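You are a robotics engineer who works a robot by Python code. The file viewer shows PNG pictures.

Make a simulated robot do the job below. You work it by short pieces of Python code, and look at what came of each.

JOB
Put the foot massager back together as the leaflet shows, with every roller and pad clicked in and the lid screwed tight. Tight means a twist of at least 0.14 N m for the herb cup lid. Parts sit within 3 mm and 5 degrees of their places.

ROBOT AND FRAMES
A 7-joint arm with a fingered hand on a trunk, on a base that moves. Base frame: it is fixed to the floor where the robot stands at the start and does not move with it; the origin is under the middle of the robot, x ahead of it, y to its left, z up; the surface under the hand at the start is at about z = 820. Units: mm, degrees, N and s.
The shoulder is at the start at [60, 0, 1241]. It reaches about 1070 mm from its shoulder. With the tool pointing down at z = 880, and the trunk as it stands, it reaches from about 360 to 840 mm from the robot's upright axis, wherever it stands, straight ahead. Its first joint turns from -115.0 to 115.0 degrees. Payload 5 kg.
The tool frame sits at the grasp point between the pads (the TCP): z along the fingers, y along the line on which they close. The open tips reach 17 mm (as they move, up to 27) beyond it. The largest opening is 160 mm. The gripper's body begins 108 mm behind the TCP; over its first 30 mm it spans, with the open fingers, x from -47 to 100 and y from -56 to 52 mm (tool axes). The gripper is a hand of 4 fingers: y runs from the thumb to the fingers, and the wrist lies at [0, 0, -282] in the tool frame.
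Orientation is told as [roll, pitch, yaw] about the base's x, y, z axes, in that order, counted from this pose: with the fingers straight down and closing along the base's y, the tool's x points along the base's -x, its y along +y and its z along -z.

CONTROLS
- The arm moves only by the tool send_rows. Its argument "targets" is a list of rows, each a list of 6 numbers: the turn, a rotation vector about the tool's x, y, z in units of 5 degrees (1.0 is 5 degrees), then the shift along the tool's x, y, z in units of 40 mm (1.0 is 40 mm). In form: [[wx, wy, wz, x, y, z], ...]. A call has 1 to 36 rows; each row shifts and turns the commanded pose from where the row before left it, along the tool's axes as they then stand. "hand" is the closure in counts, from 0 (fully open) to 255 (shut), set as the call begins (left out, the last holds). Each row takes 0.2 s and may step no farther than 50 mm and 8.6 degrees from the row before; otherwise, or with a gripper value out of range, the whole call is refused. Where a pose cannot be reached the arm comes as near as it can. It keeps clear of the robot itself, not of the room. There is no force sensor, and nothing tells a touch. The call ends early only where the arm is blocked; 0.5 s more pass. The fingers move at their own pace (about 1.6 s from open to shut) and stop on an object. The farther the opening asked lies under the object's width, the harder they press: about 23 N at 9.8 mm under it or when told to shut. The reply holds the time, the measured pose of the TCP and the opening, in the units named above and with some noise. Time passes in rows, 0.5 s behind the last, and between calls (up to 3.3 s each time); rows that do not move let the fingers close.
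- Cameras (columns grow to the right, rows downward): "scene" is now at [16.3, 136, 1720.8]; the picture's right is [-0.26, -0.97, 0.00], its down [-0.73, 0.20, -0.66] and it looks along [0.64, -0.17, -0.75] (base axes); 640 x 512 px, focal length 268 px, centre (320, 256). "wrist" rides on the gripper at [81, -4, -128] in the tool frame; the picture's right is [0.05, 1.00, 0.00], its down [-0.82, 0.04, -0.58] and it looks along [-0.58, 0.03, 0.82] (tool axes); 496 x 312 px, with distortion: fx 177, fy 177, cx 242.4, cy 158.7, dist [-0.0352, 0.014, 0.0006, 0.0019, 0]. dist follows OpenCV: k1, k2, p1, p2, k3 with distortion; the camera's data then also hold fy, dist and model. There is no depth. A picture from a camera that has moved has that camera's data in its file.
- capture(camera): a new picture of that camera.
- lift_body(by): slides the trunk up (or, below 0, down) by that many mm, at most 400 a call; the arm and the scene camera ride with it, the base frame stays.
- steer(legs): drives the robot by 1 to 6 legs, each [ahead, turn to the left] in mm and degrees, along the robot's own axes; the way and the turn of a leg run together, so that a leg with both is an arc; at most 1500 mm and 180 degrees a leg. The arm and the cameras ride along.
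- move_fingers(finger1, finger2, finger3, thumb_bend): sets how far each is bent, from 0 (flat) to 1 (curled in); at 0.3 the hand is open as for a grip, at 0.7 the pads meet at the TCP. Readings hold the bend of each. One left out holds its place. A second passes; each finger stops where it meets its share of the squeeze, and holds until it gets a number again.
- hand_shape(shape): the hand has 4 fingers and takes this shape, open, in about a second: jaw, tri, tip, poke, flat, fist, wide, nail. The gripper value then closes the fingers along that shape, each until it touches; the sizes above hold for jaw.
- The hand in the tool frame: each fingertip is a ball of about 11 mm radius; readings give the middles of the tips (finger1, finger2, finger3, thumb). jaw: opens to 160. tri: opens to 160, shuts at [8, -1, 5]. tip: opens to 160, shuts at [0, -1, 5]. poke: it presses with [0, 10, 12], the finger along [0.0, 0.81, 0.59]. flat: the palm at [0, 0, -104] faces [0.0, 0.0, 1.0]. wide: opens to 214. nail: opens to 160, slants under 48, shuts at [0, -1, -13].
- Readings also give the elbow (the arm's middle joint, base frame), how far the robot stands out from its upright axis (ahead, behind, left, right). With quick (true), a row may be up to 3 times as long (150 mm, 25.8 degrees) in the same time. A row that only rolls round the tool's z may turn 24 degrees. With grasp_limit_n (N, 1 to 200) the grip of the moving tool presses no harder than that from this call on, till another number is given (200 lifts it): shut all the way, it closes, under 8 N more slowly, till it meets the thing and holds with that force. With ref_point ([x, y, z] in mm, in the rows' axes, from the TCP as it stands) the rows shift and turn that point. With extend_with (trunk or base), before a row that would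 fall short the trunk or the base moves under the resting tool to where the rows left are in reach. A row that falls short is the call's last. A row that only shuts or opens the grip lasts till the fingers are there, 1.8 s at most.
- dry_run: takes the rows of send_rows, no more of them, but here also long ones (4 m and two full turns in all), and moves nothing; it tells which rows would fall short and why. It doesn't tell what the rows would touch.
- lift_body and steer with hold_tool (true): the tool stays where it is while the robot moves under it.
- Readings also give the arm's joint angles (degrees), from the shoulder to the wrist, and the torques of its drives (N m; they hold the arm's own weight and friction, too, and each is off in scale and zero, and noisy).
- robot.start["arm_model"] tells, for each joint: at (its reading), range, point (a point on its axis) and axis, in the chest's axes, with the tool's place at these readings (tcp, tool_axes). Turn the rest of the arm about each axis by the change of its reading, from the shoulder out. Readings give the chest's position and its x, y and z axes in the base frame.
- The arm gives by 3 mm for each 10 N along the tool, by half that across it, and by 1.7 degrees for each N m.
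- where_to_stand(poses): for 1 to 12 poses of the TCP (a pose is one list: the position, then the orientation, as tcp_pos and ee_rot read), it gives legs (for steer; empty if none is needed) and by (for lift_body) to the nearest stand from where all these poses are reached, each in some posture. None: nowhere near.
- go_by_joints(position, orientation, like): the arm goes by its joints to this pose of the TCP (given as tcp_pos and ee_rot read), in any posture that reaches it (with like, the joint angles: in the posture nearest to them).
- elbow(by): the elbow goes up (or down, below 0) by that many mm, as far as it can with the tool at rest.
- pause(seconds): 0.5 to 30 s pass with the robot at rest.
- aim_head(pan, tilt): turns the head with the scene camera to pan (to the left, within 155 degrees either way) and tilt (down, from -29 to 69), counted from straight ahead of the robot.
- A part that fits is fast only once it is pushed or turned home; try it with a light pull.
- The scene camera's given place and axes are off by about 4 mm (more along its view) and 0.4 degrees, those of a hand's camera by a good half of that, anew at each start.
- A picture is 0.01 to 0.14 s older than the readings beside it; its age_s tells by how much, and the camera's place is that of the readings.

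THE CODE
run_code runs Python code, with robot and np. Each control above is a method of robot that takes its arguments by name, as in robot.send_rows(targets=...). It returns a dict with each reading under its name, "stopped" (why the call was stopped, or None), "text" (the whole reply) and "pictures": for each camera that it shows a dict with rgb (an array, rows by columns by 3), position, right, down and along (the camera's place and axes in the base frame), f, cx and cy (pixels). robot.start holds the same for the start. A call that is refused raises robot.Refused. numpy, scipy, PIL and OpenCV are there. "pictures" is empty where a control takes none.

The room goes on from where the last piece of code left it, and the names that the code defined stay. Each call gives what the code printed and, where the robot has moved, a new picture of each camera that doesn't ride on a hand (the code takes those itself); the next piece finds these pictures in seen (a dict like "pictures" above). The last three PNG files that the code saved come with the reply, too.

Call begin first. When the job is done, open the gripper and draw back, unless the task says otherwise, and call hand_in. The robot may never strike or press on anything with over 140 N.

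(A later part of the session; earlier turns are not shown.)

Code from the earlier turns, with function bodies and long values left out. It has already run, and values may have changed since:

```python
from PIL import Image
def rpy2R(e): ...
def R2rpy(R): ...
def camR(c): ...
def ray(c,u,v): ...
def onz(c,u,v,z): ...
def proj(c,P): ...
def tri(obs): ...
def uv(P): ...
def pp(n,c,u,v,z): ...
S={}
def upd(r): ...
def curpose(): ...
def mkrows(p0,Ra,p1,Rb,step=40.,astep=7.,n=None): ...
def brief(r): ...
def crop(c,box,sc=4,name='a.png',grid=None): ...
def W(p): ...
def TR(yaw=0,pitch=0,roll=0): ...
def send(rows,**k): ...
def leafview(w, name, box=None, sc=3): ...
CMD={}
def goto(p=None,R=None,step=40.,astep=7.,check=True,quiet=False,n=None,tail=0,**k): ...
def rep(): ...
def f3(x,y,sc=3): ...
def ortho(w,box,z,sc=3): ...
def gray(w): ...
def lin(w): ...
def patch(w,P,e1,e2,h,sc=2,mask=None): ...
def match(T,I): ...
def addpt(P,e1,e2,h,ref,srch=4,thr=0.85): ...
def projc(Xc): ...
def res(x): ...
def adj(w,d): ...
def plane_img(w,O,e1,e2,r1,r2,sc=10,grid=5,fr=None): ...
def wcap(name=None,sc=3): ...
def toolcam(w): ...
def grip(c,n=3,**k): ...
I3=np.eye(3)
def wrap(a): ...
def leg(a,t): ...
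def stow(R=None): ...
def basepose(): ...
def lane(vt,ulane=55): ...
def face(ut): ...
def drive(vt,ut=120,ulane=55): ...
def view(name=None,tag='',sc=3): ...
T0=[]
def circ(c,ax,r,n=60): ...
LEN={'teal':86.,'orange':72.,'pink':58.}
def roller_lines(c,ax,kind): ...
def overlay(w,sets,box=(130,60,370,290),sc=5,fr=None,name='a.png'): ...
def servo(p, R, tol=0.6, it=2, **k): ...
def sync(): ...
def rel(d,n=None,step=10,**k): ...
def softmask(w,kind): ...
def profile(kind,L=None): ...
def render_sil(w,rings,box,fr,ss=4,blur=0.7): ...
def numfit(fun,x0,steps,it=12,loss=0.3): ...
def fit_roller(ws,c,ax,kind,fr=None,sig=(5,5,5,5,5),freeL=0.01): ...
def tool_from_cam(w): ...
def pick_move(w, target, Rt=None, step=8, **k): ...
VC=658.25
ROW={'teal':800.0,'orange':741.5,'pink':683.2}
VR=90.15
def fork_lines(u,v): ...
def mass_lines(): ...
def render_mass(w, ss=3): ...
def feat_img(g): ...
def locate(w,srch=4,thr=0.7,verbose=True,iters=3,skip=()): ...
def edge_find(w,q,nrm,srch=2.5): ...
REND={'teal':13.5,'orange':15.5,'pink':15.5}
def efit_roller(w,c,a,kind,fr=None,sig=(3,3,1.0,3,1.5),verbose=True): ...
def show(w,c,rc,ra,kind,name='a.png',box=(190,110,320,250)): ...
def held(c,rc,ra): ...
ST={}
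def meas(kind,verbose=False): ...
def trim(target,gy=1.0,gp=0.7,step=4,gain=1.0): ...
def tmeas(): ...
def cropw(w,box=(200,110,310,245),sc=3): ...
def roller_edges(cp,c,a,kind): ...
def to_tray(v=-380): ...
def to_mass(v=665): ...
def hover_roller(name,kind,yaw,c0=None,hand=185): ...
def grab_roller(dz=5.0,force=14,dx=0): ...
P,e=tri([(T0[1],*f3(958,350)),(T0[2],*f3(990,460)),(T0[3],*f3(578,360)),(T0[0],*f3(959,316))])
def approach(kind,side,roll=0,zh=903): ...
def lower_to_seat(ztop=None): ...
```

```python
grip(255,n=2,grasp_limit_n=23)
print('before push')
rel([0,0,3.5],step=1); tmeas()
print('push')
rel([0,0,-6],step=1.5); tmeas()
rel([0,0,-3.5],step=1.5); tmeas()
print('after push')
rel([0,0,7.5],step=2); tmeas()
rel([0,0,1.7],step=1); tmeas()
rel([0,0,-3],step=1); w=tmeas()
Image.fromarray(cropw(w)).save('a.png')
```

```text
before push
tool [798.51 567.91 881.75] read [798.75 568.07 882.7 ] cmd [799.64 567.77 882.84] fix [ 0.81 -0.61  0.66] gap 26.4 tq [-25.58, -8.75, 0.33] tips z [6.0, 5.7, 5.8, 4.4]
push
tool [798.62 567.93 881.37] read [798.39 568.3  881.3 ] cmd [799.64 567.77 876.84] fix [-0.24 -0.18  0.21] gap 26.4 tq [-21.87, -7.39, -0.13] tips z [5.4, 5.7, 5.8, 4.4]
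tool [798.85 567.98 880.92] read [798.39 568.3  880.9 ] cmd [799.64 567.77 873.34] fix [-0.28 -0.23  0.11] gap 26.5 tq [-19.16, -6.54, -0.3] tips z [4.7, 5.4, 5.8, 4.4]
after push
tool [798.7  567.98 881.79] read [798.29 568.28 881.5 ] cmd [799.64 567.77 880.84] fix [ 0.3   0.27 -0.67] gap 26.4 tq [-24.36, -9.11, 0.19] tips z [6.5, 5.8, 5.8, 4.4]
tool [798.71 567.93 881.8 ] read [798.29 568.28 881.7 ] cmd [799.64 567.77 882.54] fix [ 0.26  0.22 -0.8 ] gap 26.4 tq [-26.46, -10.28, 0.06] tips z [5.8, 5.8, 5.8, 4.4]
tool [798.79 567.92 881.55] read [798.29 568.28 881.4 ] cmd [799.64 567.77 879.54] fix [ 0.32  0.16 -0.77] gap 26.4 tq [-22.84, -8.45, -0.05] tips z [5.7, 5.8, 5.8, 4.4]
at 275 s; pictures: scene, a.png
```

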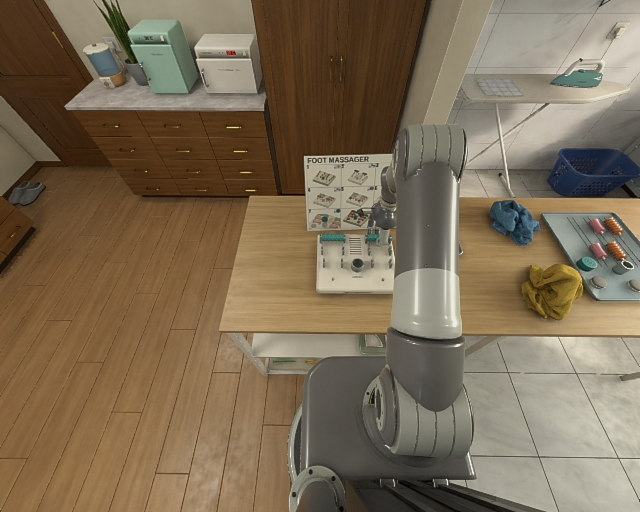

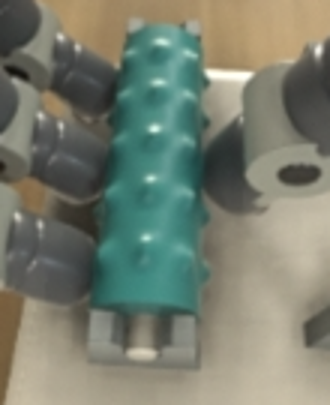

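```python
grip(185,n=4); print('free')
tmeas()
rel([0,0,3],step=1); tmeas()
rel([0,0,-3],step=1); tmeas()
rel([0,0,1.5],step=1); tmeas()
rel([0,0,1.7],step=1); tmeas()
rel([0,0,40],step=8)
```

```text
free
tool [798.79 567.99 880.19] read [797.78 569.7  880.5 ] cmd [799.64 567.77 879.54] fix [ 0.9  -1.31  1.85] gap 43.3 tq [-23.2, -8.11, 0.02] tips z [5.8, 5.6, 6.2, 4.4]
tool [799.03 568.87 883.01] read [799.19 569.81 883.2 ] cmd [799.64 567.77 882.54] fix [ 0.71 -0.54  1.52] gap 43.3 tq [-23.56, -8.11, 0.07] tips z [5.8, 5.6, 6.2, 4.4]
tool [799.15 568.94 880.86] read [799.38 568.93 880.7 ] cmd [799.64 567.77 879.54] fix [-0.79 -0.67  0.29] gap 43.3 tq [-24.03, -8.69, 0.12] tips z [5.8, 5.6, 6.2, 4.4]
tool [799.2  568.96 881.64] read [798.97 568.94 882.1 ] cmd [799.64 567.77 881.04] fix [0.53 0.03 0.32] gap 43.3 tq [-23.82, -8.16, 0.08] tips z [5.8, 5.6, 6.2, 4.4]
tool [799.25 568.92 883.42] read [798.55 571.3  883.6 ] cmd [799.64 567.77 882.74] fix [-0.55 -0.66  1.52] gap 43.3 tq [-23.92, -8.48, 0.07] tips z [5.8, 5.6, 6.2, 4.4]
at 284 s; pictures: scene
```

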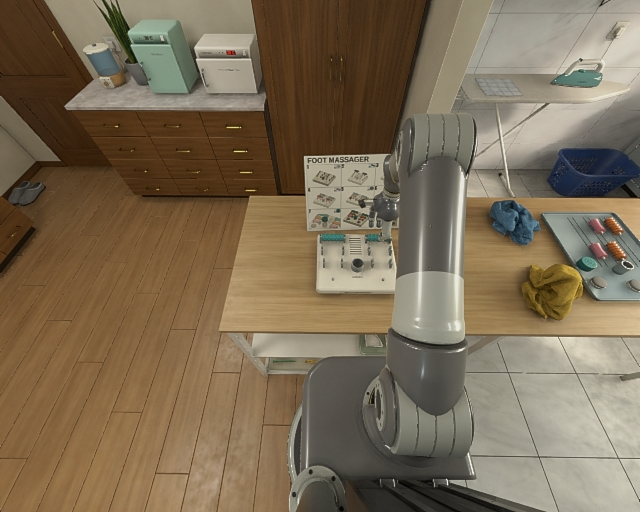

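```python
to_tray(-420)
hover_roller('orA','orange',-180)
```

```text
lane end [  55.4 -413.4  -89.2]
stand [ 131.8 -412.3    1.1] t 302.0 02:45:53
roller [ 903.76 -445.95  838.26] yaw,pitch [0.65 0.05] n 33 / 33 med res 0.13
tool [ 903.99 -446.66  880.22] [[30.3, 31.4, 5.8], [-0.3, 32.4, 5.6], [-30.2, 32.0, 6.2], [-0.6, -36.0, 4.4]]
at 307 s; pictures: scene, a.png
```

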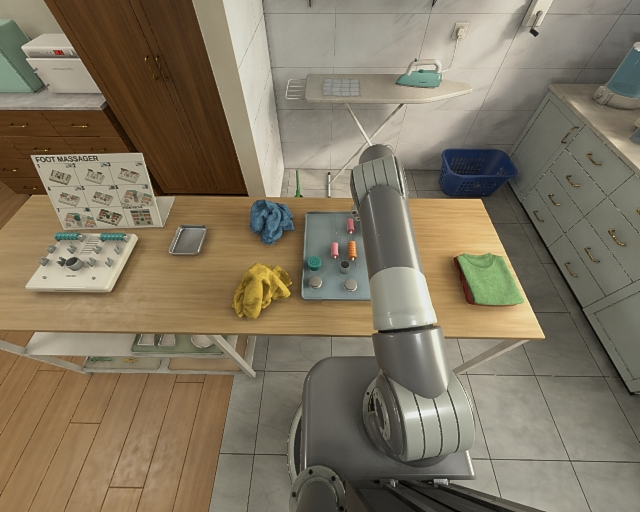

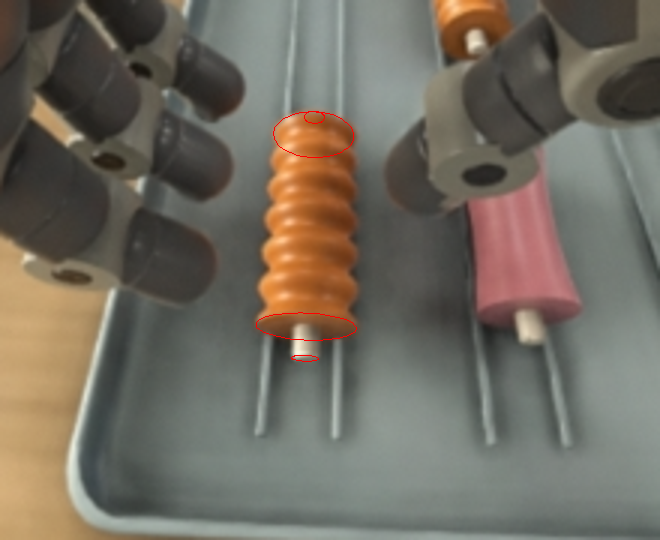

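```python
grab_roller(dz=7.0)
```

```text
tool [ 903.18 -446.96  844.92] want [ 903.77 -446.95  845.26]
27.2 [[29.8, 24.8, 6.7], [-0.4, 23.9, 5.8], [-30.6, 23.8, 7.5], [0.1, -24.8, 4.9]]
27.2 [[29.8, 24.8, 6.7], [-0.4, 23.9, 5.8], [-30.6, 23.8, 7.5], [0.1, -24.8, 4.9]]
roller [0.51 0.3  6.97] yaw,pitch [ 1.05 -0.35] n 33 / 33 med res 0.08
at 313 s; pictures: scene, a.png
```

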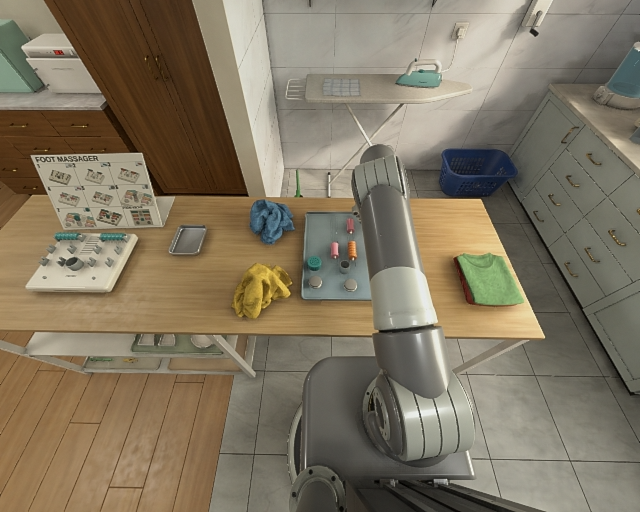

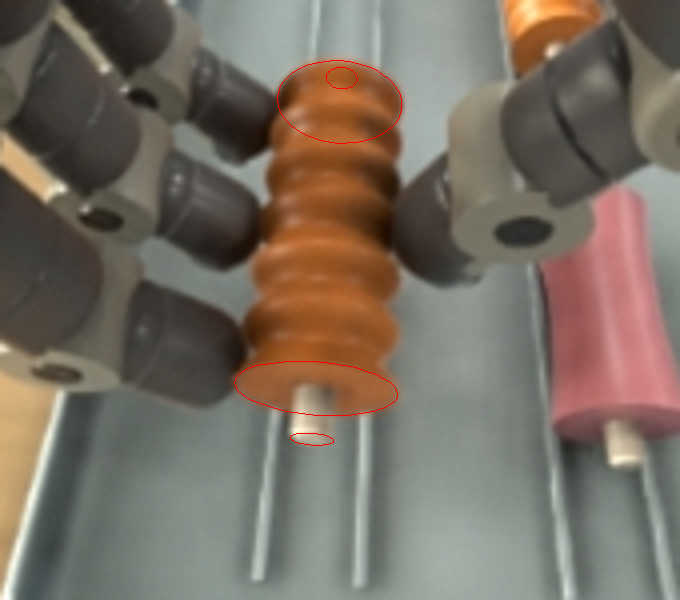

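```python
SKIP={0,1,2,3}
_locate=locate
def locate(w,**k): return _locate(w,skip=SKIP,**k)
to_mass(680)
approach('orange',1,roll=12,zh=904)
```

```text
lane end [ 51.4 680.9  89.8]
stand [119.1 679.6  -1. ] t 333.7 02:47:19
locate [ 0.67  0.08  0.13 -0.02 -0.01 -0.  ] n 5 [6, 7, 10, 11, 19] rms 0.14
roller [ 0.57 -0.1   6.12] yaw,pitch [ 1.43 -0.55] n 30 / 33 med res 0.12
roller at [742.28 748.63 934.99] yaw -1.56 pitch 0.82 in hand [ 0.57 -0.1   6.12] tool [741.08 748.07 940.99] cmd [739.76 747.89 941.75] fix [0.67 0.08 0.13] gap 27.6 tq [-19.59, -7.78]
roller at [741.42 749.01 908.54] yaw 0.25 pitch 0.30 in hand [ 0.74 -0.09  6.03] tool [740.28 748.3  914.47] cmd [739.   747.69 916.77] fix [0.71 0.66 0.12] gap 27.6 tq [-19.4, -6.95]
roller at [741.38 748.73 906.82] yaw -0.10 pitch 0.03 in hand [ 0.77 -0.11  5.86] tool [740.28 748.01 912.59] cmd [739.05 747.22 914.23] fix [0.01 0.33 0.05] gap 27.6 tq [-20.11, -7.41]
locate [ 0.28 -0.67 -0.12 -0.03  0.01 -0.01] n 7 [6, 7, 10, 11, 13, 15, 19] rms 0.13
roller [ 0.72 -0.07  6.05] yaw,pitch [ 1.44 -0.38] n 31 / 33 med res 0.09
roller at [741.16 747.63 902.77] yaw -0.09 pitch -0.14 in hand [ 0.72 -0.07  6.05] tool [740.   746.97 908.71] cmd [739.13 747.02 910.4 ] fix [ 0.28 -0.67 -0.12] gap 27.6 tq [-19.94, -6.93]
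at 340 s; pictures: scene, a.png
```

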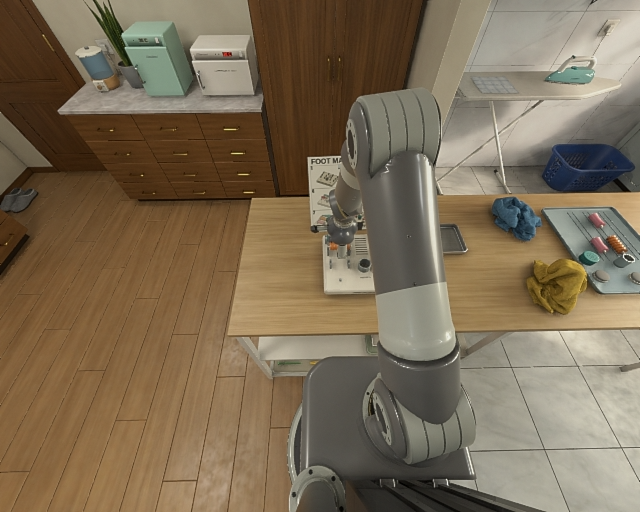

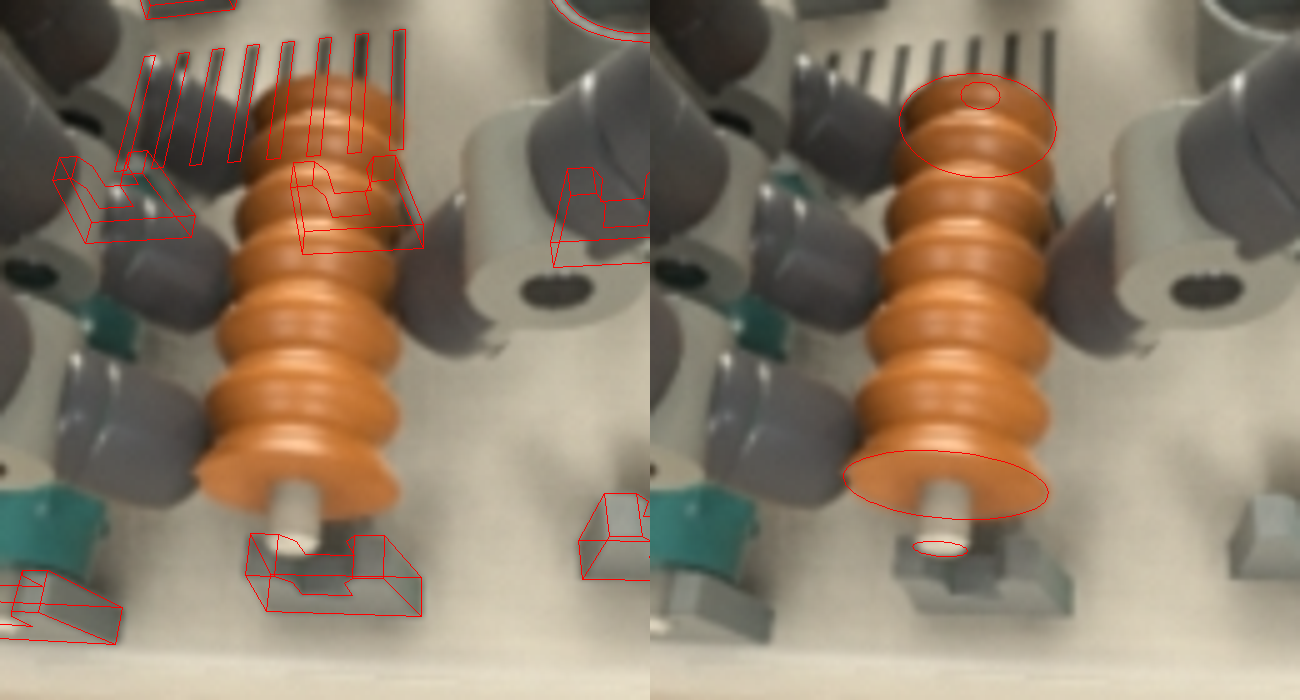

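```python
trim(ST['tg']+[0,0,901],gp=0,gy=0.5,gain=0.8); meas('orange')
assert np.abs(ST['hc']-ST['tg'])[:2].max()<0.6
lower_to_seat()
```

```text
roller at [741.37 748.29 901.35] yaw -0.10 pitch -0.00 in hand [ 0.68 -0.07  6.05] tool [740.2  747.65 907.29] cmd [739.4  747.63 908.64] fix [-0.49  0.43 -0.24] gap 27.6 tq [-20.68, -6.69]
tool [740.35 748.04 898.3 ] read [740.38 749.26 899.1 ] cmd [739.4  747.63 900.28] fix [ 0.16 -0.05  0.3 ] gap 27.6 tq [-20.19, -6.93, -0.19] tips z [6.1, 4.6, 5.6, 4.2]
tool [740.15 747.61 891.01] read [739.88 747.82 891.5 ] cmd [739.4  747.63 892.28] fix [ 0.8  -0.59 -0.13] gap 27.9 tq [-20.54, -6.67, -0.26] tips z [6.1, 4.6, 6.2, 4.2]
tool [740.47 747.47 884.76] read [740.9  747.84 885.  ] cmd [739.4  747.63 886.28] fix [ 1.34 -0.49  0.11] gap 27.9 tq [-19.42, -7.53, -0.24] tips z [6.1, 4.6, 6.5, 4.2]
tool [739.91 748.35 884.14] read [741.06 749.41 884.6 ] cmd [739.4  747.63 882.28] fix [ 0.19  0.57 -0.11] gap 28.0 tq [-17.67, -5.09, -0.24] tips z [5.6, 4.6, 6.5, 4.2]
at 347 s; pictures: scene, a.png
```

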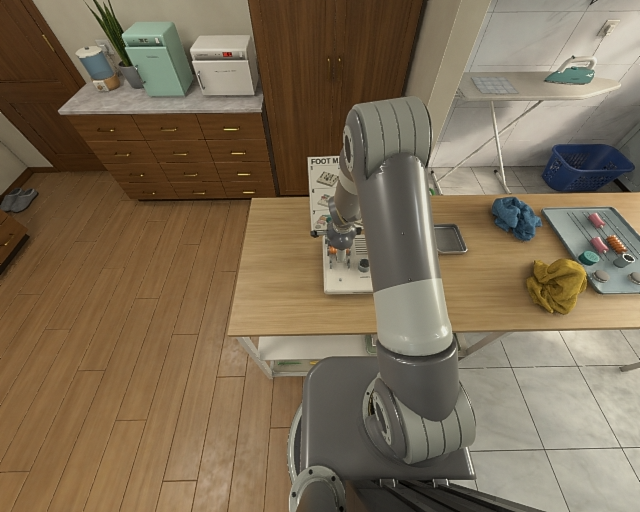

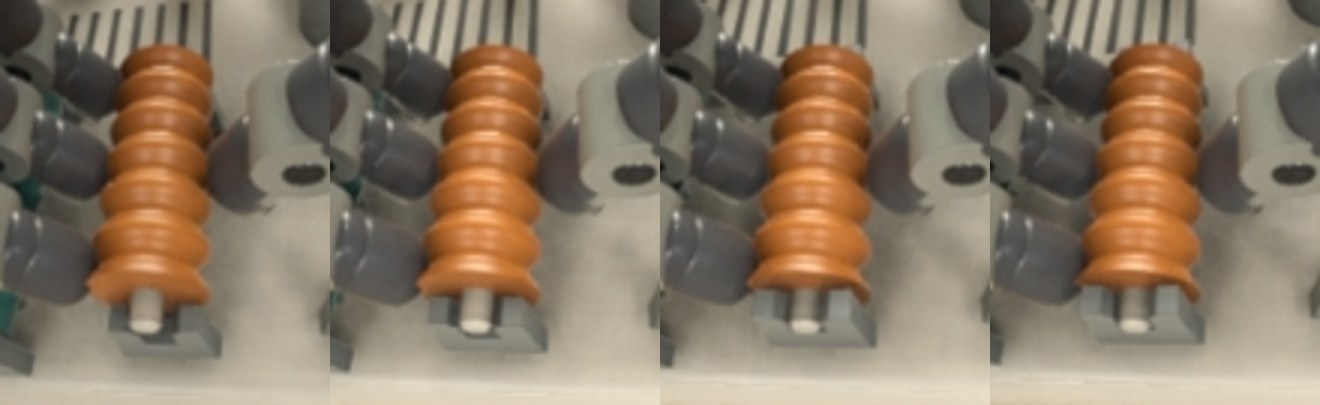

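```python
grip(255,n=2,grasp_limit_n=23)
rel([0,0,-3],step=1.5); ims=[cropw(tmeas())]; print(S['fingertips'])
rel([0,0,6],step=2); ims.append(cropw(tmeas()))
rel([0,0,1.7],step=1); ims.append(cropw(tmeas()))
rel([0,0,-2.7],step=1); ims.append(cropw(tmeas()))
Image.fromarray(np.hstack(ims)).save('a.png'); print(S['bend'])
```

```text
tool [740.01 748.32 883.81] read [741.16 749.44 884.2 ] cmd [739.4  747.63 879.28] fix [ 0.14  0.53 -0.07] gap 27.7 tq [-15.23, -5.7, -0.47] tips z [5.3, 5.6, 6.5, 3.3]
[[29.6, 23.2, 5.3], [0.2, 22.7, 5.6], [-30.1, 21.8, 6.5], [-0.1, -24.9, 3.3]]
tool [740.17 748.44 884.59] read [741.26 749.46 885.  ] cmd [739.4  747.63 885.28] fix [-0.53 -0.32 -0.5 ] gap 27.1 tq [-20.58, -7.33, -0.55] tips z [5.3, 5.6, 6.5, 3.9]
tool [740.31 748.37 884.75] read [740.79 748.33 884.2 ] cmd [739.4  747.63 886.98] fix [-0.49 -0.43 -0.53] gap 26.9 tq [-21.49, -8.37, -0.69] tips z [5.8, 5.6, 6.5, 3.9]
tool [740.13 748.39 884.52] read [740.69 748.31 883.9 ] cmd [739.4  747.63 884.28] fix [-0.47 -0.39 -0.44] gap 27.0 tq [-18.35, -5.17, -0.22] tips z [5.8, 5.6, 6.5, 3.5]
[0.64, 0.64, 0.65, 0.63]
at 353 s; pictures: scene, a.png
```

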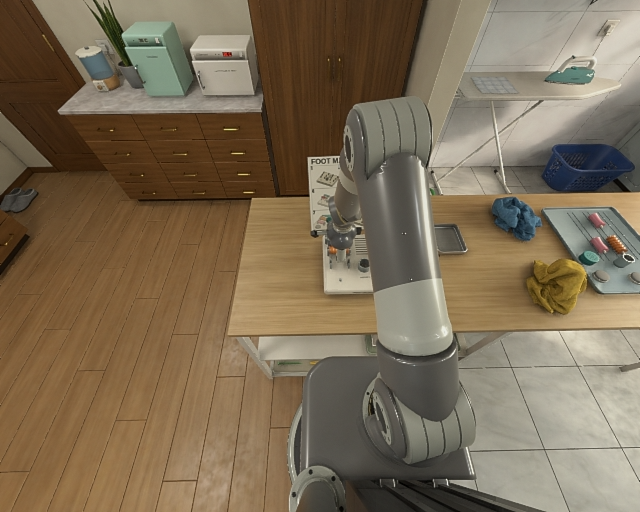

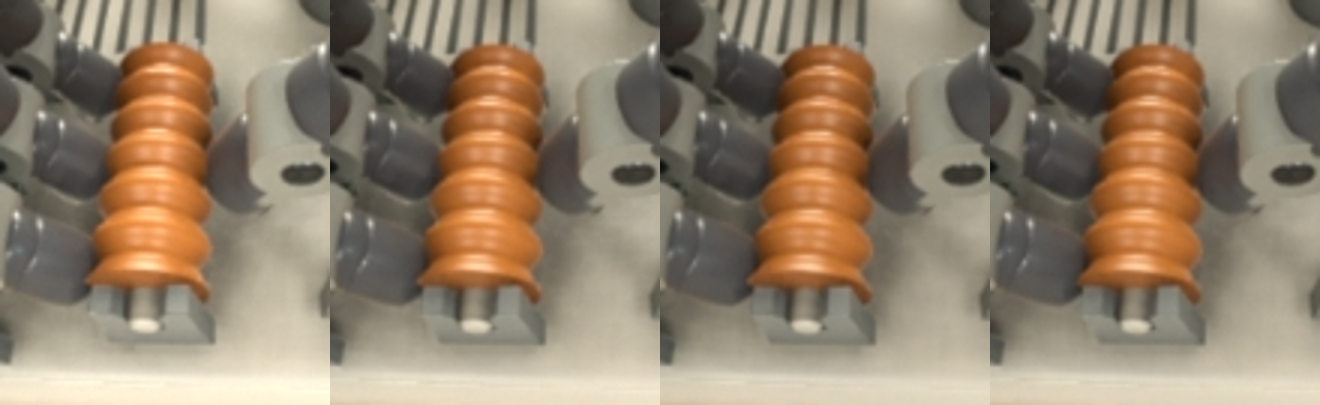

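```python
def release_tilted():
    upd(robot.move_fingers(thumb_bend=0.58)); print(S['fingertips'])
    rel([-1.5,0,3],step=1.5); rel([-2,0,8],step=3); rel([0,0,35],step=8)
def front_check(kind,side,name='a.png'):
    u=ROW[kind]; v=VC+side*VR
    goto([u-30,v,975],TR(-90,0),quiet=True,hand=40)
    goto([u-30,v,950],TR(0,-10),quiet=True)
    w=view(None,'m'); c=locate(w) or w
    return overlay(c,[(roller_lines([ROW[k],v,876.5],[0,1,0],k),(255,0,0)) for k in ROW if ROW[k]>=u],box=(170,110,330,250),sc=5,name=name)
SKIP|={4,5}
release_tilted(); front_check('orange',1)
```

```text
[[30.6, 24.2, 5.9], [0.2, 22.7, 5.6], [-29.3, 23.1, 6.3], [0.2, -40.5, 4.4]]
locate [ 0.02  0.76  1.68 -0.04 -0.03 -0.05] n 10 [6, 10, 11, 12, 13, 14, 15, 16, 17, 18] rms 0.35
at 362 s; pictures: scene, a.png
```

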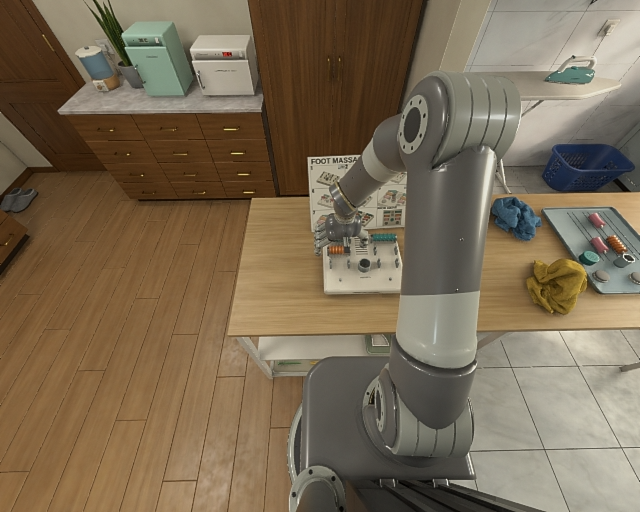

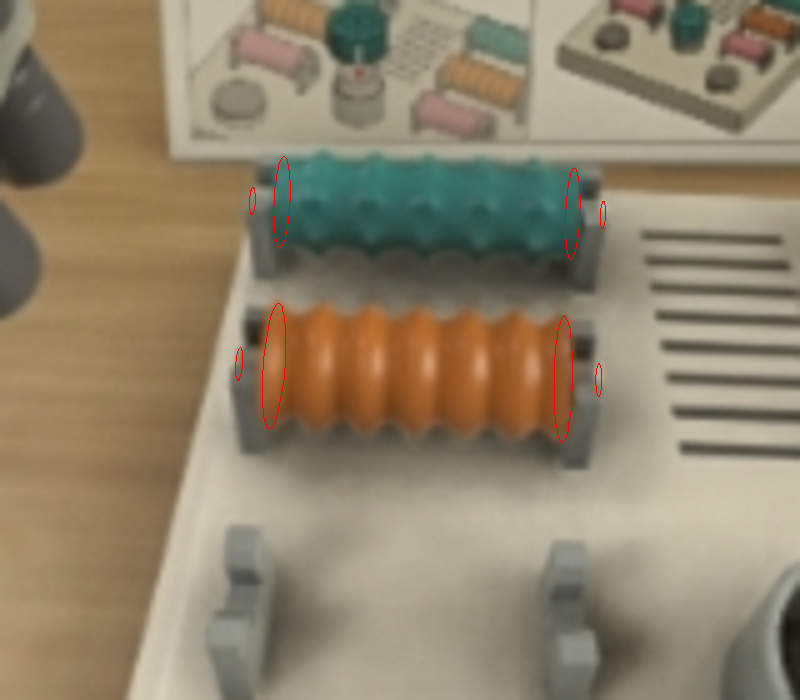

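```python
to_tray(-380)
hover_roller('orB','orange',-180)
```

```text
lane end [  55.7 -374.3  -88.7]
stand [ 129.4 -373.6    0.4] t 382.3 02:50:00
roller [ 771.86 -377.96  838.6 ] yaw,pitch [0.69 0.01] n 33 / 33 med res 0.13
tool [ 772.12 -378.94  878.7 ] [[29.6, 31.8, 6.6], [0.4, 32.8, 6.5], [-29.4, 32.2, 6.5], [0.3, -35.2, 4.1]]
at 387 s; pictures: scene, a.png
```

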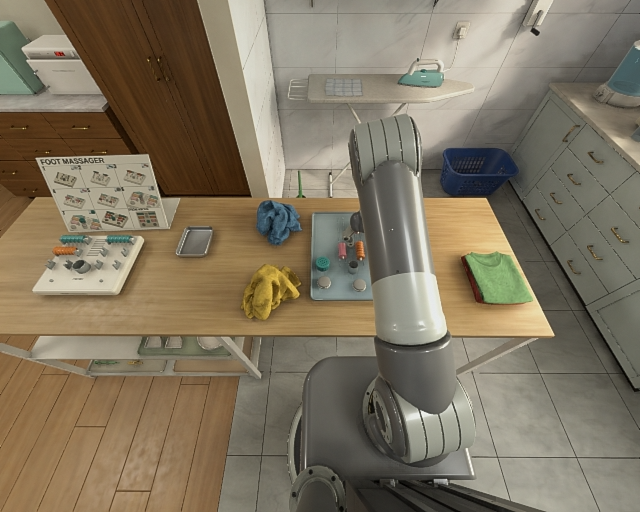

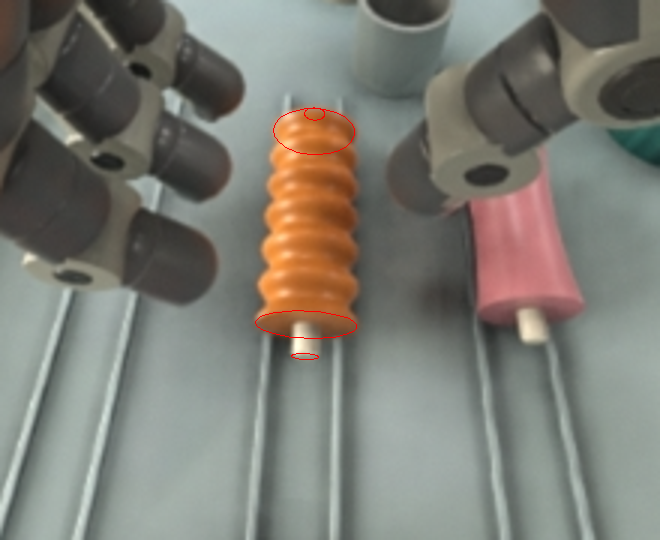

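```python
grab_roller(dz=7.0)
assert 25<S['finger_gap']<32
to_mass(640)
approach('orange',-1,roll=12,zh=903)
```

```text
tool [ 772.79 -377.25  844.87] want [ 771.88 -378.96  845.6 ]
25.5 [[30.2, 24.9, 8.1], [-0.9, 25.2, 7.4], [-29.4, 25.3, 6.8], [0.0, -24.8, 3.8]]
25.5 [[30.2, 24.9, 8.1], [-0.9, 25.2, 7.4], [-29.4, 25.3, 6.8], [0.0, -24.8, 3.8]]
roller [0.45 0.76 7.08] yaw,pitch [-0.04  0.22] n 31 / 33 med res 0.08
lane end [ 57.  644.3  89.7]
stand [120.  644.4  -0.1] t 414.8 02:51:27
locate [ 0.15 -1.05  0.45 -0.01 -0.06 -0.12] n 5 [13, 15, 17, 18, 20] rms 0.19
roller [0.62 0.39 6.36] yaw,pitch [ 0.16 -0.08] n 32 / 33 med res 0.05
roller at [741.43 568.39 935.17] yaw -0.30 pitch 0.09 in hand [0.62 0.39 6.36] tool [739.72 567.78 941.31] cmd [739.28 567.65 941.77] fix [ 0.15 -1.05  0.45] gap 25.9 tq [-19.29, -7.56]
roller at [741.22 568.23 908.67] yaw -0.40 pitch 0.08 in hand [0.8  0.48 6.27] tool [739.45 567.42 914.7 ] cmd [739.36 567.36 915.6 ] fix [-1.07 -0.25 -0.03] gap 25.9 tq [-20.01, -7.48]
roller at [741.88 567.96 905.05] yaw 0.16 pitch 0.02 in hand [0.76 0.47 6.33] tool [740.12 567.19 911.14] cmd [739.59 567.25 911.94] fix [ 0.56 -1.83  0.79] gap 25.9 tq [-20.11, -7.22]
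locate [-0.7   0.29  1.11  0.   -0.07 -0.07] n 4 [13, 15, 17, 20] rms 0.08
roller [0.73 0.5  6.4 ] yaw,pitch [0.26 0.1 ] n 32 / 33 med res 0.06
roller at [741.32 567.95 902.19] yaw 0.21 pitch -0.02 in hand [0.73 0.5  6.4 ] tool [739.52 567.21 908.35] cmd [739.36 567.34 908.89] fix [-0.7   0.29  1.11] gap 25.9 tq [-19.82, -6.8]
at 421 s; pictures: scene, a.png
```

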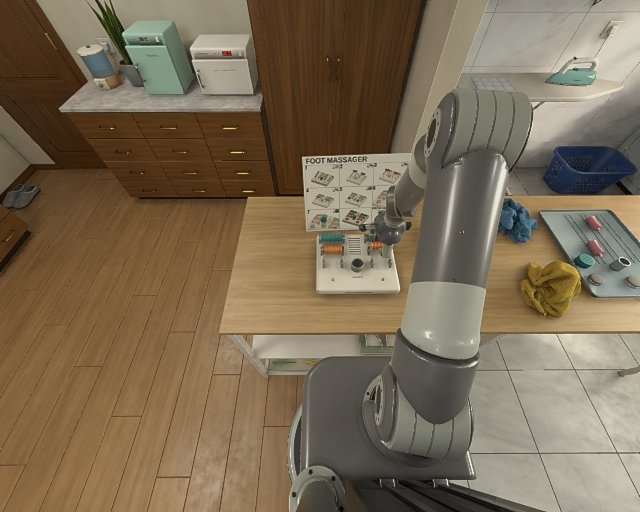

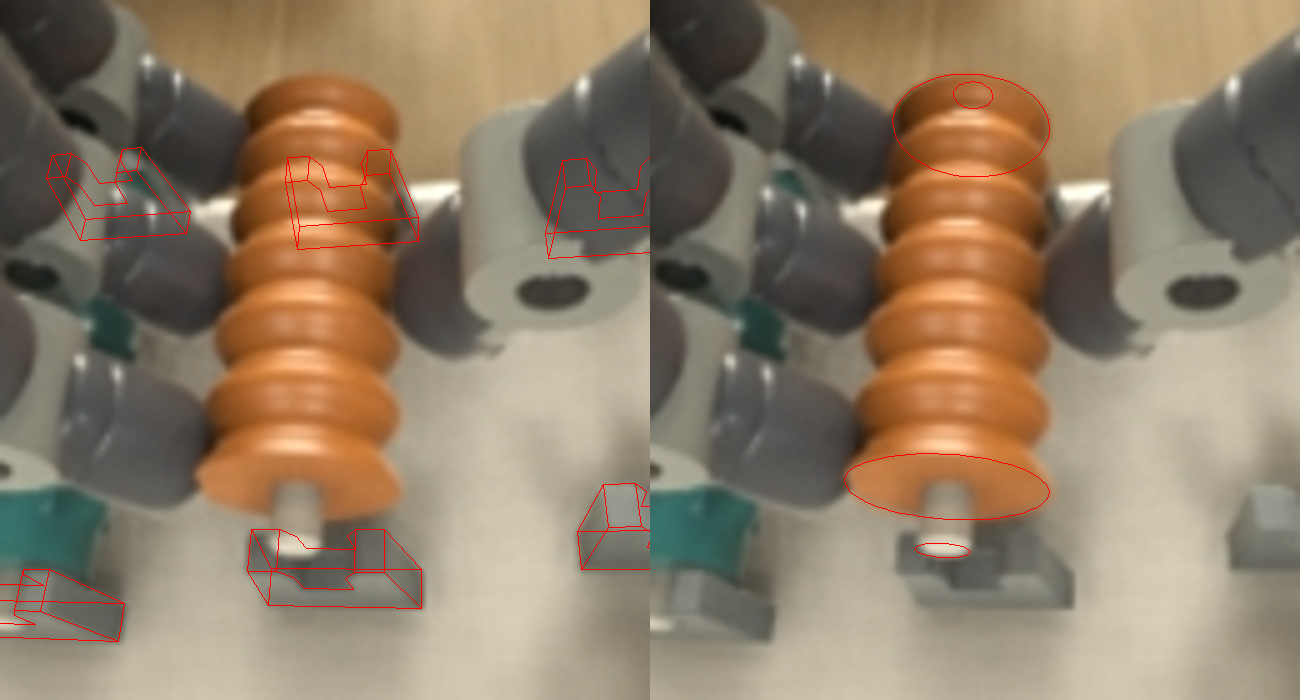

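```python
lower_to_seat()
def push_pull(off):
    # off: free-air value of (tool z - commanded z)
    grip(255,n=2,grasp_limit_n=23)
    rel([0,0,-3.5],step=1.5); w=tmeas(); z=uv(tool_from_cam(ST['c'] or w)[0])[2]+0.7
    n=z-off-uv(CMD['p'])[2]; print('pressed by',n); assert 2<n<12
    rel([0,0,n],step=2); tmeas()
    rel([0,0,1.5],step=1); tmeas()
    rel([0,0,-2.5],step=1); tmeas()
push_pull(-0.6)
```

```text
tool [739.04 567.12 899.53] read [738.51 568.24 899.4 ] cmd [739.36 567.34 899.7 ] fix [-0.3  -0.34  1.13] gap 25.9 tq [-20.35, -6.93, -0.18] tips z [5.6, 5.7, 5.4, 3.8]
tool [739.59 567.21 891.09] read [739.37 568.02 890.7 ] cmd [739.36 567.34 891.7 ] fix [-0.93 -0.43  0.14] gap 25.9 tq [-20.01, -7.4, -0.21] tips z [5.6, 5.7, 5.4, 3.8]
tool [739.31 567.32 884.66] read [740.81 568.03 884.6 ] cmd [739.36 567.34 885.7 ] fix [ 0.59 -0.63  1.04] gap 26.0 tq [-20.79, -7.07, -0.23] tips z [5.6, 6.2, 5.4, 3.8]
tool [739.3  567.9  884.49] read [738.48 570.69 884.3 ] cmd [739.36 567.34 881.7 ] fix [-0.84 -0.76  0.66] gap 26.0 tq [-17.18, -6.45, -0.21] tips z [5.6, 6.2, 5.4, 3.8]
tool [739.42 567.83 883.71] read [738.48 570.69 883.9 ] cmd [739.36 567.34 878.2 ] fix [-0.91 -0.78  0.35] gap 26.1 tq [-15.42, -5.44, -0.55] tips z [6.6, 6.2, 5.4, 3.8]
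pressed by 6.81257807920133
tool [739.52 567.84 884.34] read [738.6  570.61 884.5 ] cmd [739.36 567.34 885.01] fix [-0.88 -0.83  0.39] gap 25.9 tq [-21.75, -8.66, -0.66] tips z [6.6, 6.2, 5.4, 3.8]
tool [739.58 567.85 884.54] read [738.6  570.61 884.6 ] cmd [739.36 567.34 886.51] fix [ 0.43 -1.45  0.79] gap 25.8 tq [-22.45, -9.03, -0.74] tips z [6.6, 6.2, 5.4, 3.8]
tool [739.49 567.79 884.48] read [738.7  570.64 884.4 ] cmd [739.36 567.34 884.01] fix [ 0.36 -1.48  1.04] gap 25.8 tq [-20.56, -8.5, -0.72] tips z [6.6, 6.2, 5.4, 3.8]
at 433 s; pictures: scene, a.png
```

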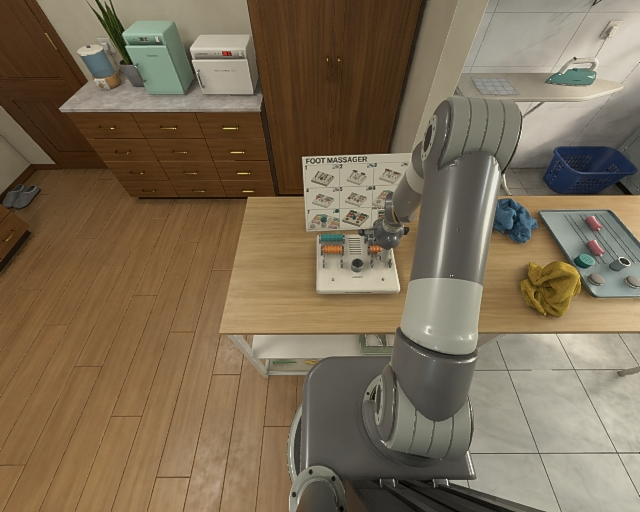

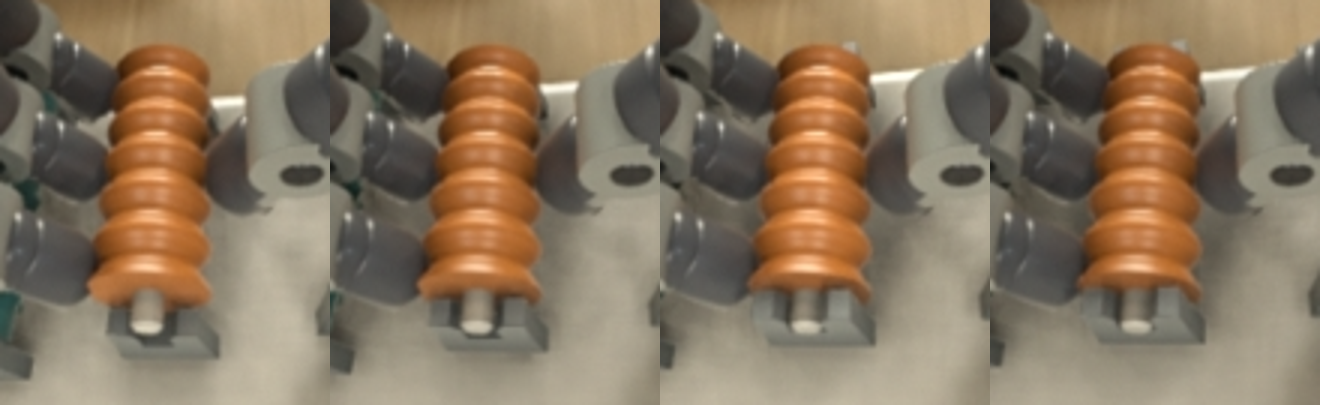

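```python
SKIP|={6,7}
release_tilted(); i1=front_check('orange',-1,'b.png')
to_tray(-380)
hover_roller('pinkA','pink',0)
```

```text
[[30.2, 23.8, 4.8], [-0.2, 23.8, 6.2], [-29.6, 22.1, 5.4], [-0.4, -45.2, 4.8]]
locate [-0.73  0.35  0.14  0.02  0.   -0.08] n 8 [12, 13, 14, 15, 16, 17, 18, 19] rms 0.31
lane end [  56.5 -385.   -90. ]
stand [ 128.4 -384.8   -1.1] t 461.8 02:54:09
roller [ 900.97 -374.77  839.91] yaw,pitch [ 0.24 -0.03] n 37 / 39 med res 0.20
tool [ 903.57 -375.2   878.41] [[30.1, 32.2, 6.3], [0.1, 32.7, 5.9], [-29.2, 32.3, 5.9], [-0.6, -34.9, 4.3]]
at 467 s; pictures: scene, b.png, a.png
```

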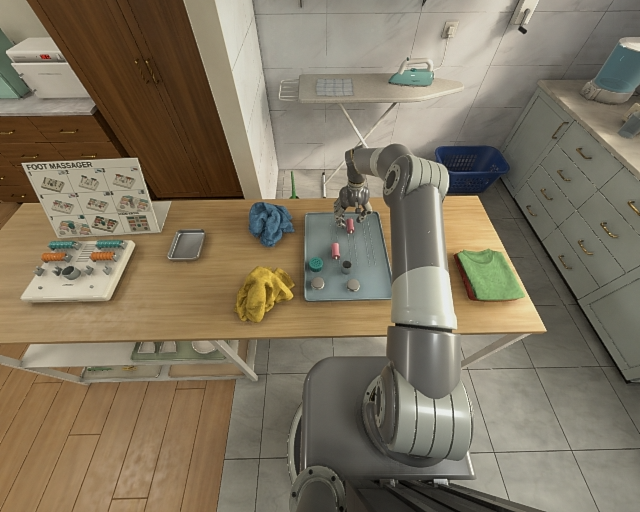

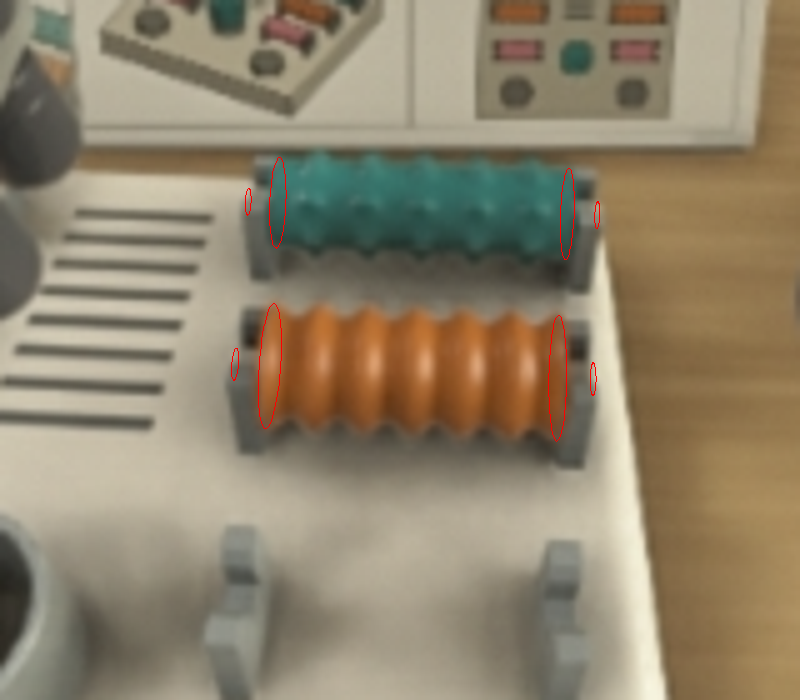

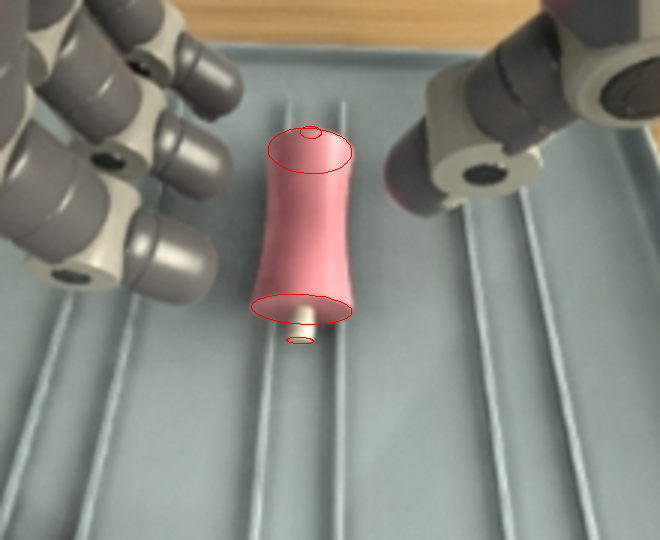

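```python
w=ST['w']
P,T,G=roller_edges(uv(w['position']),np.array([902.,-375,838.3]),np.array([1.,0,0]),'pink')
# measure the width profile at the known height
cp=uv(w['position'])
for x in (-27,-22,-15,0,15,22,27):
    out=[]
    for s in (1,-1):
        r0=13.4+2.1*(x/29)**2; p=np.array([902+x,-375+s*r0,838.3+1.3]); q=proj(w,W(p)); n=proj(w,W(p+[0,s,0]))-q; k=np.linalg.norm(n)
        d,st_=edge_find(w,q,n/k,3); out.append(s*(r0+d[0]/k))
    print(x,'r %.2f  mid %.2f'%((out[0]-out[1])/2,(out[0]+out[1])/2))
cc,aa=efit_roller(w,[902.5,-375.5,838.3],[1,0,0],'pink',sig=(3,3,.05,2,.1))
ST.update(pc=cc,pa=aa)
overlay(w,[(roller_lines(cc,aa,'pink'),(255,0,0))],box=(210,140,300,240),sc=6)
```

```text
-27 r 15.82  mid 0.12
-22 r 15.19  mid 0.35
-15 r 14.21  mid 0.28
0 r 13.53  mid 0.63
15 r 14.43  mid 0.69
22 r 15.33  mid 0.63
27 r 15.85  mid 0.36
roller [ 901.64 -374.9   838.32] yaw,pitch [0.1  0.01] n 37 / 39 med res 0.32
at 467 s; pictures: a.png
```

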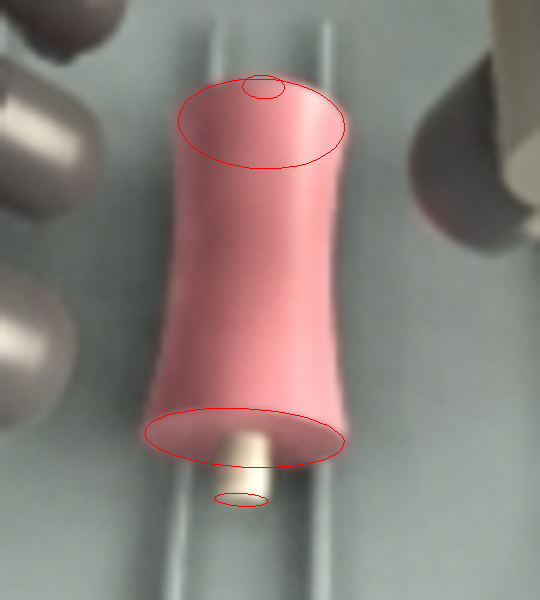

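```python
import inspect
REND['pink']=16.0
def roller_edges(cp,c,a,kind):
    L=LEN[kind]/2; r=REND[kind]
    if (cp-c)@a<0: a=-a
    d=cp-c; d-=a*(d@a); D=np.linalg.norm(d); up=d/D; sd=np.cross(a,up); P=[];T=[];G=[]
    def ring(x,r,angs,g):
        for t in np.radians(angs):
            P.append(c+a*x+r*(np.cos(t)*up+np.sin(t)*sd)); T.append(-np.sin(t)*up+np.cos(t)*sd); G.append(g)
    def side(xs,rf,g):
        for x in xs:
            for s in (1,-1):
                rr=rf(x); t=s*np.arccos(min(1,rr/D)); P.append(c+a*x+rr*(np.cos(t)*up+np.sin(t)*sd)); T.append(a); G.append(g)
    face=(cp-c)@a>L
    ring(L,r,[110,120,130,140,150,210,220,230,240,250] if face else [-70,-60,-50,-40,-30,30,40,50,60,70],0)
    ring(-L,r,[-60,-45,-30,-15,0,15,30,45,60] ,1)
    if kind=='teal': side([L-2,L-4,L-6,-L+2,-L+4,-L+6],lambda x:r,2)
    if kind=='pink': side([L-2,L-5,L-8,L-11,-L+2,-L+5,-L+8],lambda x:13.6+2.6*(x/L)**2,2)
    if kind=='orange': side([L-0.5,L-12,-L+12,-L+0.5],lambda x:15.4,2)
    side([L+5,L+6.5,L+8],lambda x:4.,3)
    return np.array(P),np.array(T),np.array(G)
def grab_pink(dz=6.5,force=14):
    w=ST['w']; c0=ST['pc'].copy(); c0[2]=838.3
    cc,aa=efit_roller(w,c0,[1,0,0],'pink',sig=(3,3,.05,2,.1)); R=TR(ST['yaw']+np.degrees(np.arctan2(aa[1],aa[0])),0)
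    tg=cc+uv(R@np.array([0,0.3,-dz])); p=uv(tool_from_cam(w)[0])
    pick_move(w,[tg[0],tg[1],p[2]-5],R); rel([0,0,tg[2]+2-(p[2]-5)],step=8)
    for i in range(2):
        w=view(None,'g'); p=uv(tool_from_cam(w)[0])
        rc,ra=efit_roller(toolcam(w),[0,0,p[2]-838.3],[1,0,0],'pink',fr=I3,sig=(3,3,.5,2,.1))
        if i==0: rel(uv(R@(rc-[0,-0.3,dz])),step=3)
    r=grip(255,n=5,grasp_limit_n=force); print(r['finger_gap'],r['fingertips'])
    rel([0,0,35],step=6); w=view(None,'g'); print(S['finger_gap'],S['fingertips'])
    ST['rc'],ST['ra']=efit_roller(toolcam(w),[0,0,dz],[1,0,0],'pink',fr=I3)
    overlay(toolcam(w),[(roller_lines(ST['rc'],ST['ra'],'pink'),(255,0,0))],box=(170,110,340,260),sc=4,fr=I3)
grab_pink()
```

```text
roller [ 901.64 -374.64  838.3 ] yaw,pitch [ 0.37 -0.  ] n 37 / 39 med res 0.12
roller [ 0.2  -0.28  9.01] yaw,pitch [0.01 0.01] n 38 / 39 med res 0.08
roller [ 0.03 -0.31  5.9 ] yaw,pitch [0.03 0.  ] n 38 / 39 med res 0.09
27.9 [[29.7, 25.5, 6.2], [0.0, 25.0, 6.1], [-29.2, 25.5, 5.7], [0.0, -25.4, 3.7]]
27.9 [[29.7, 25.5, 6.2], [0.0, 25.0, 6.1], [-29.2, 25.5, 5.7], [0.0, -25.4, 3.7]]
roller [-0.14  0.89  5.94] yaw,pitch [0.18 1.47] n 38 / 39 med res 0.09
at 474 s; pictures: scene, a.png
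```

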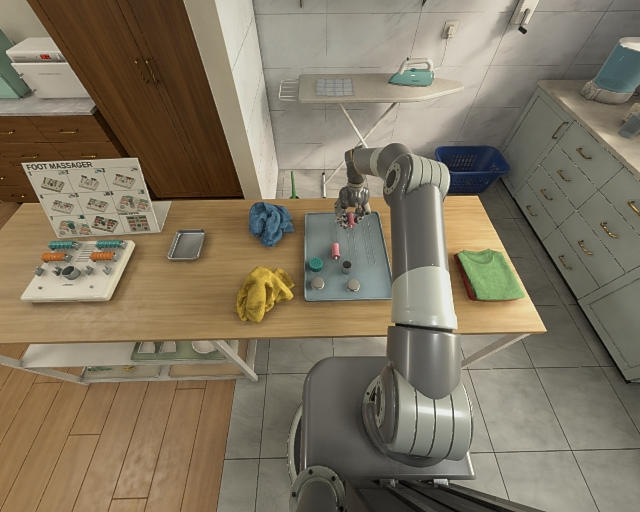

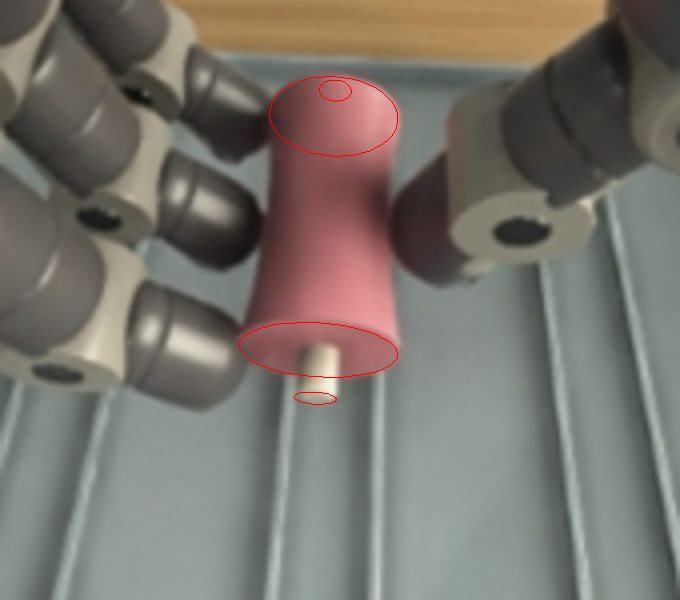

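```python
to_mass(680)
print(S['fingertips'])
approach('pink',1,roll=12,zh=904)
print(S['fingertips'])
```

```text
lane end [ 57.1 684.4  89.9]
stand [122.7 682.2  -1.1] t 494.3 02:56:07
[[29.7, 24.4, 5.9], [0.4, 24.9, 6.0], [-29.6, 24.3, 6.7], [0.0, -25.4, 3.7]]
locate [ 0.77 -0.36  0.25 -0.05 -0.03 -0.06] n 4 [10, 11, 19, 20] rms 0.18
roller [-0.52  1.26  6.38] yaw,pitch [0.62 1.48] n 36 / 39 med res 0.09
roller at [682.37 746.85 934.79] yaw -0.74 pitch -1.13 in hand [-0.52  1.26  6.38] tool [679.78 747.34 940.75] cmd [681.1  748.54 940.63] fix [ 0.77 -0.36  0.25] gap 25.8 tq [-16.81, -7.27]
roller at [682.63 749.04 909.45] yaw -0.17 pitch -0.76 in hand [-0.3   1.31  6.2 ] tool [680.05 749.25 915.24] cmd [681.93 749.98 915.85] fix [-0.47  0.46  0.07] gap 25.8 tq [-18.04, -6.3]
roller at [683.63 748.01 906.11] yaw -0.20 pitch -0.28 in hand [-0.34  1.29  6.28] tool [681.05 748.21 911.99] cmd [682.38 749.43 912.39] fix [ 0.82 -0.35  0.04] gap 25.8 tq [-17.76, -5.54]
locate [-0.67 -0.27 -0.14 -0.02  0.02 -0.06] n 6 [10, 11, 13, 18, 19, 20] rms 0.13
roller [-0.3   1.3   6.24] yaw,pitch [0.6  1.73] n 34 / 39 med res 0.09
roller at [683.71 748.44 903.22] yaw 0.29 pitch -0.38 in hand [-0.3   1.3   6.24] tool [681.12 748.56 909.05] cmd [682.12 749.65 909.28] fix [-0.67 -0.27 -0.14] gap 25.8 tq [-18.0, -5.61]
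[[29.7, 24.4, 5.9], [0.4, 24.9, 6.0], [-29.6, 24.3, 6.7], [0.0, -25.4, 3.7]]
at 501 s; pictures: scene, a.png
```

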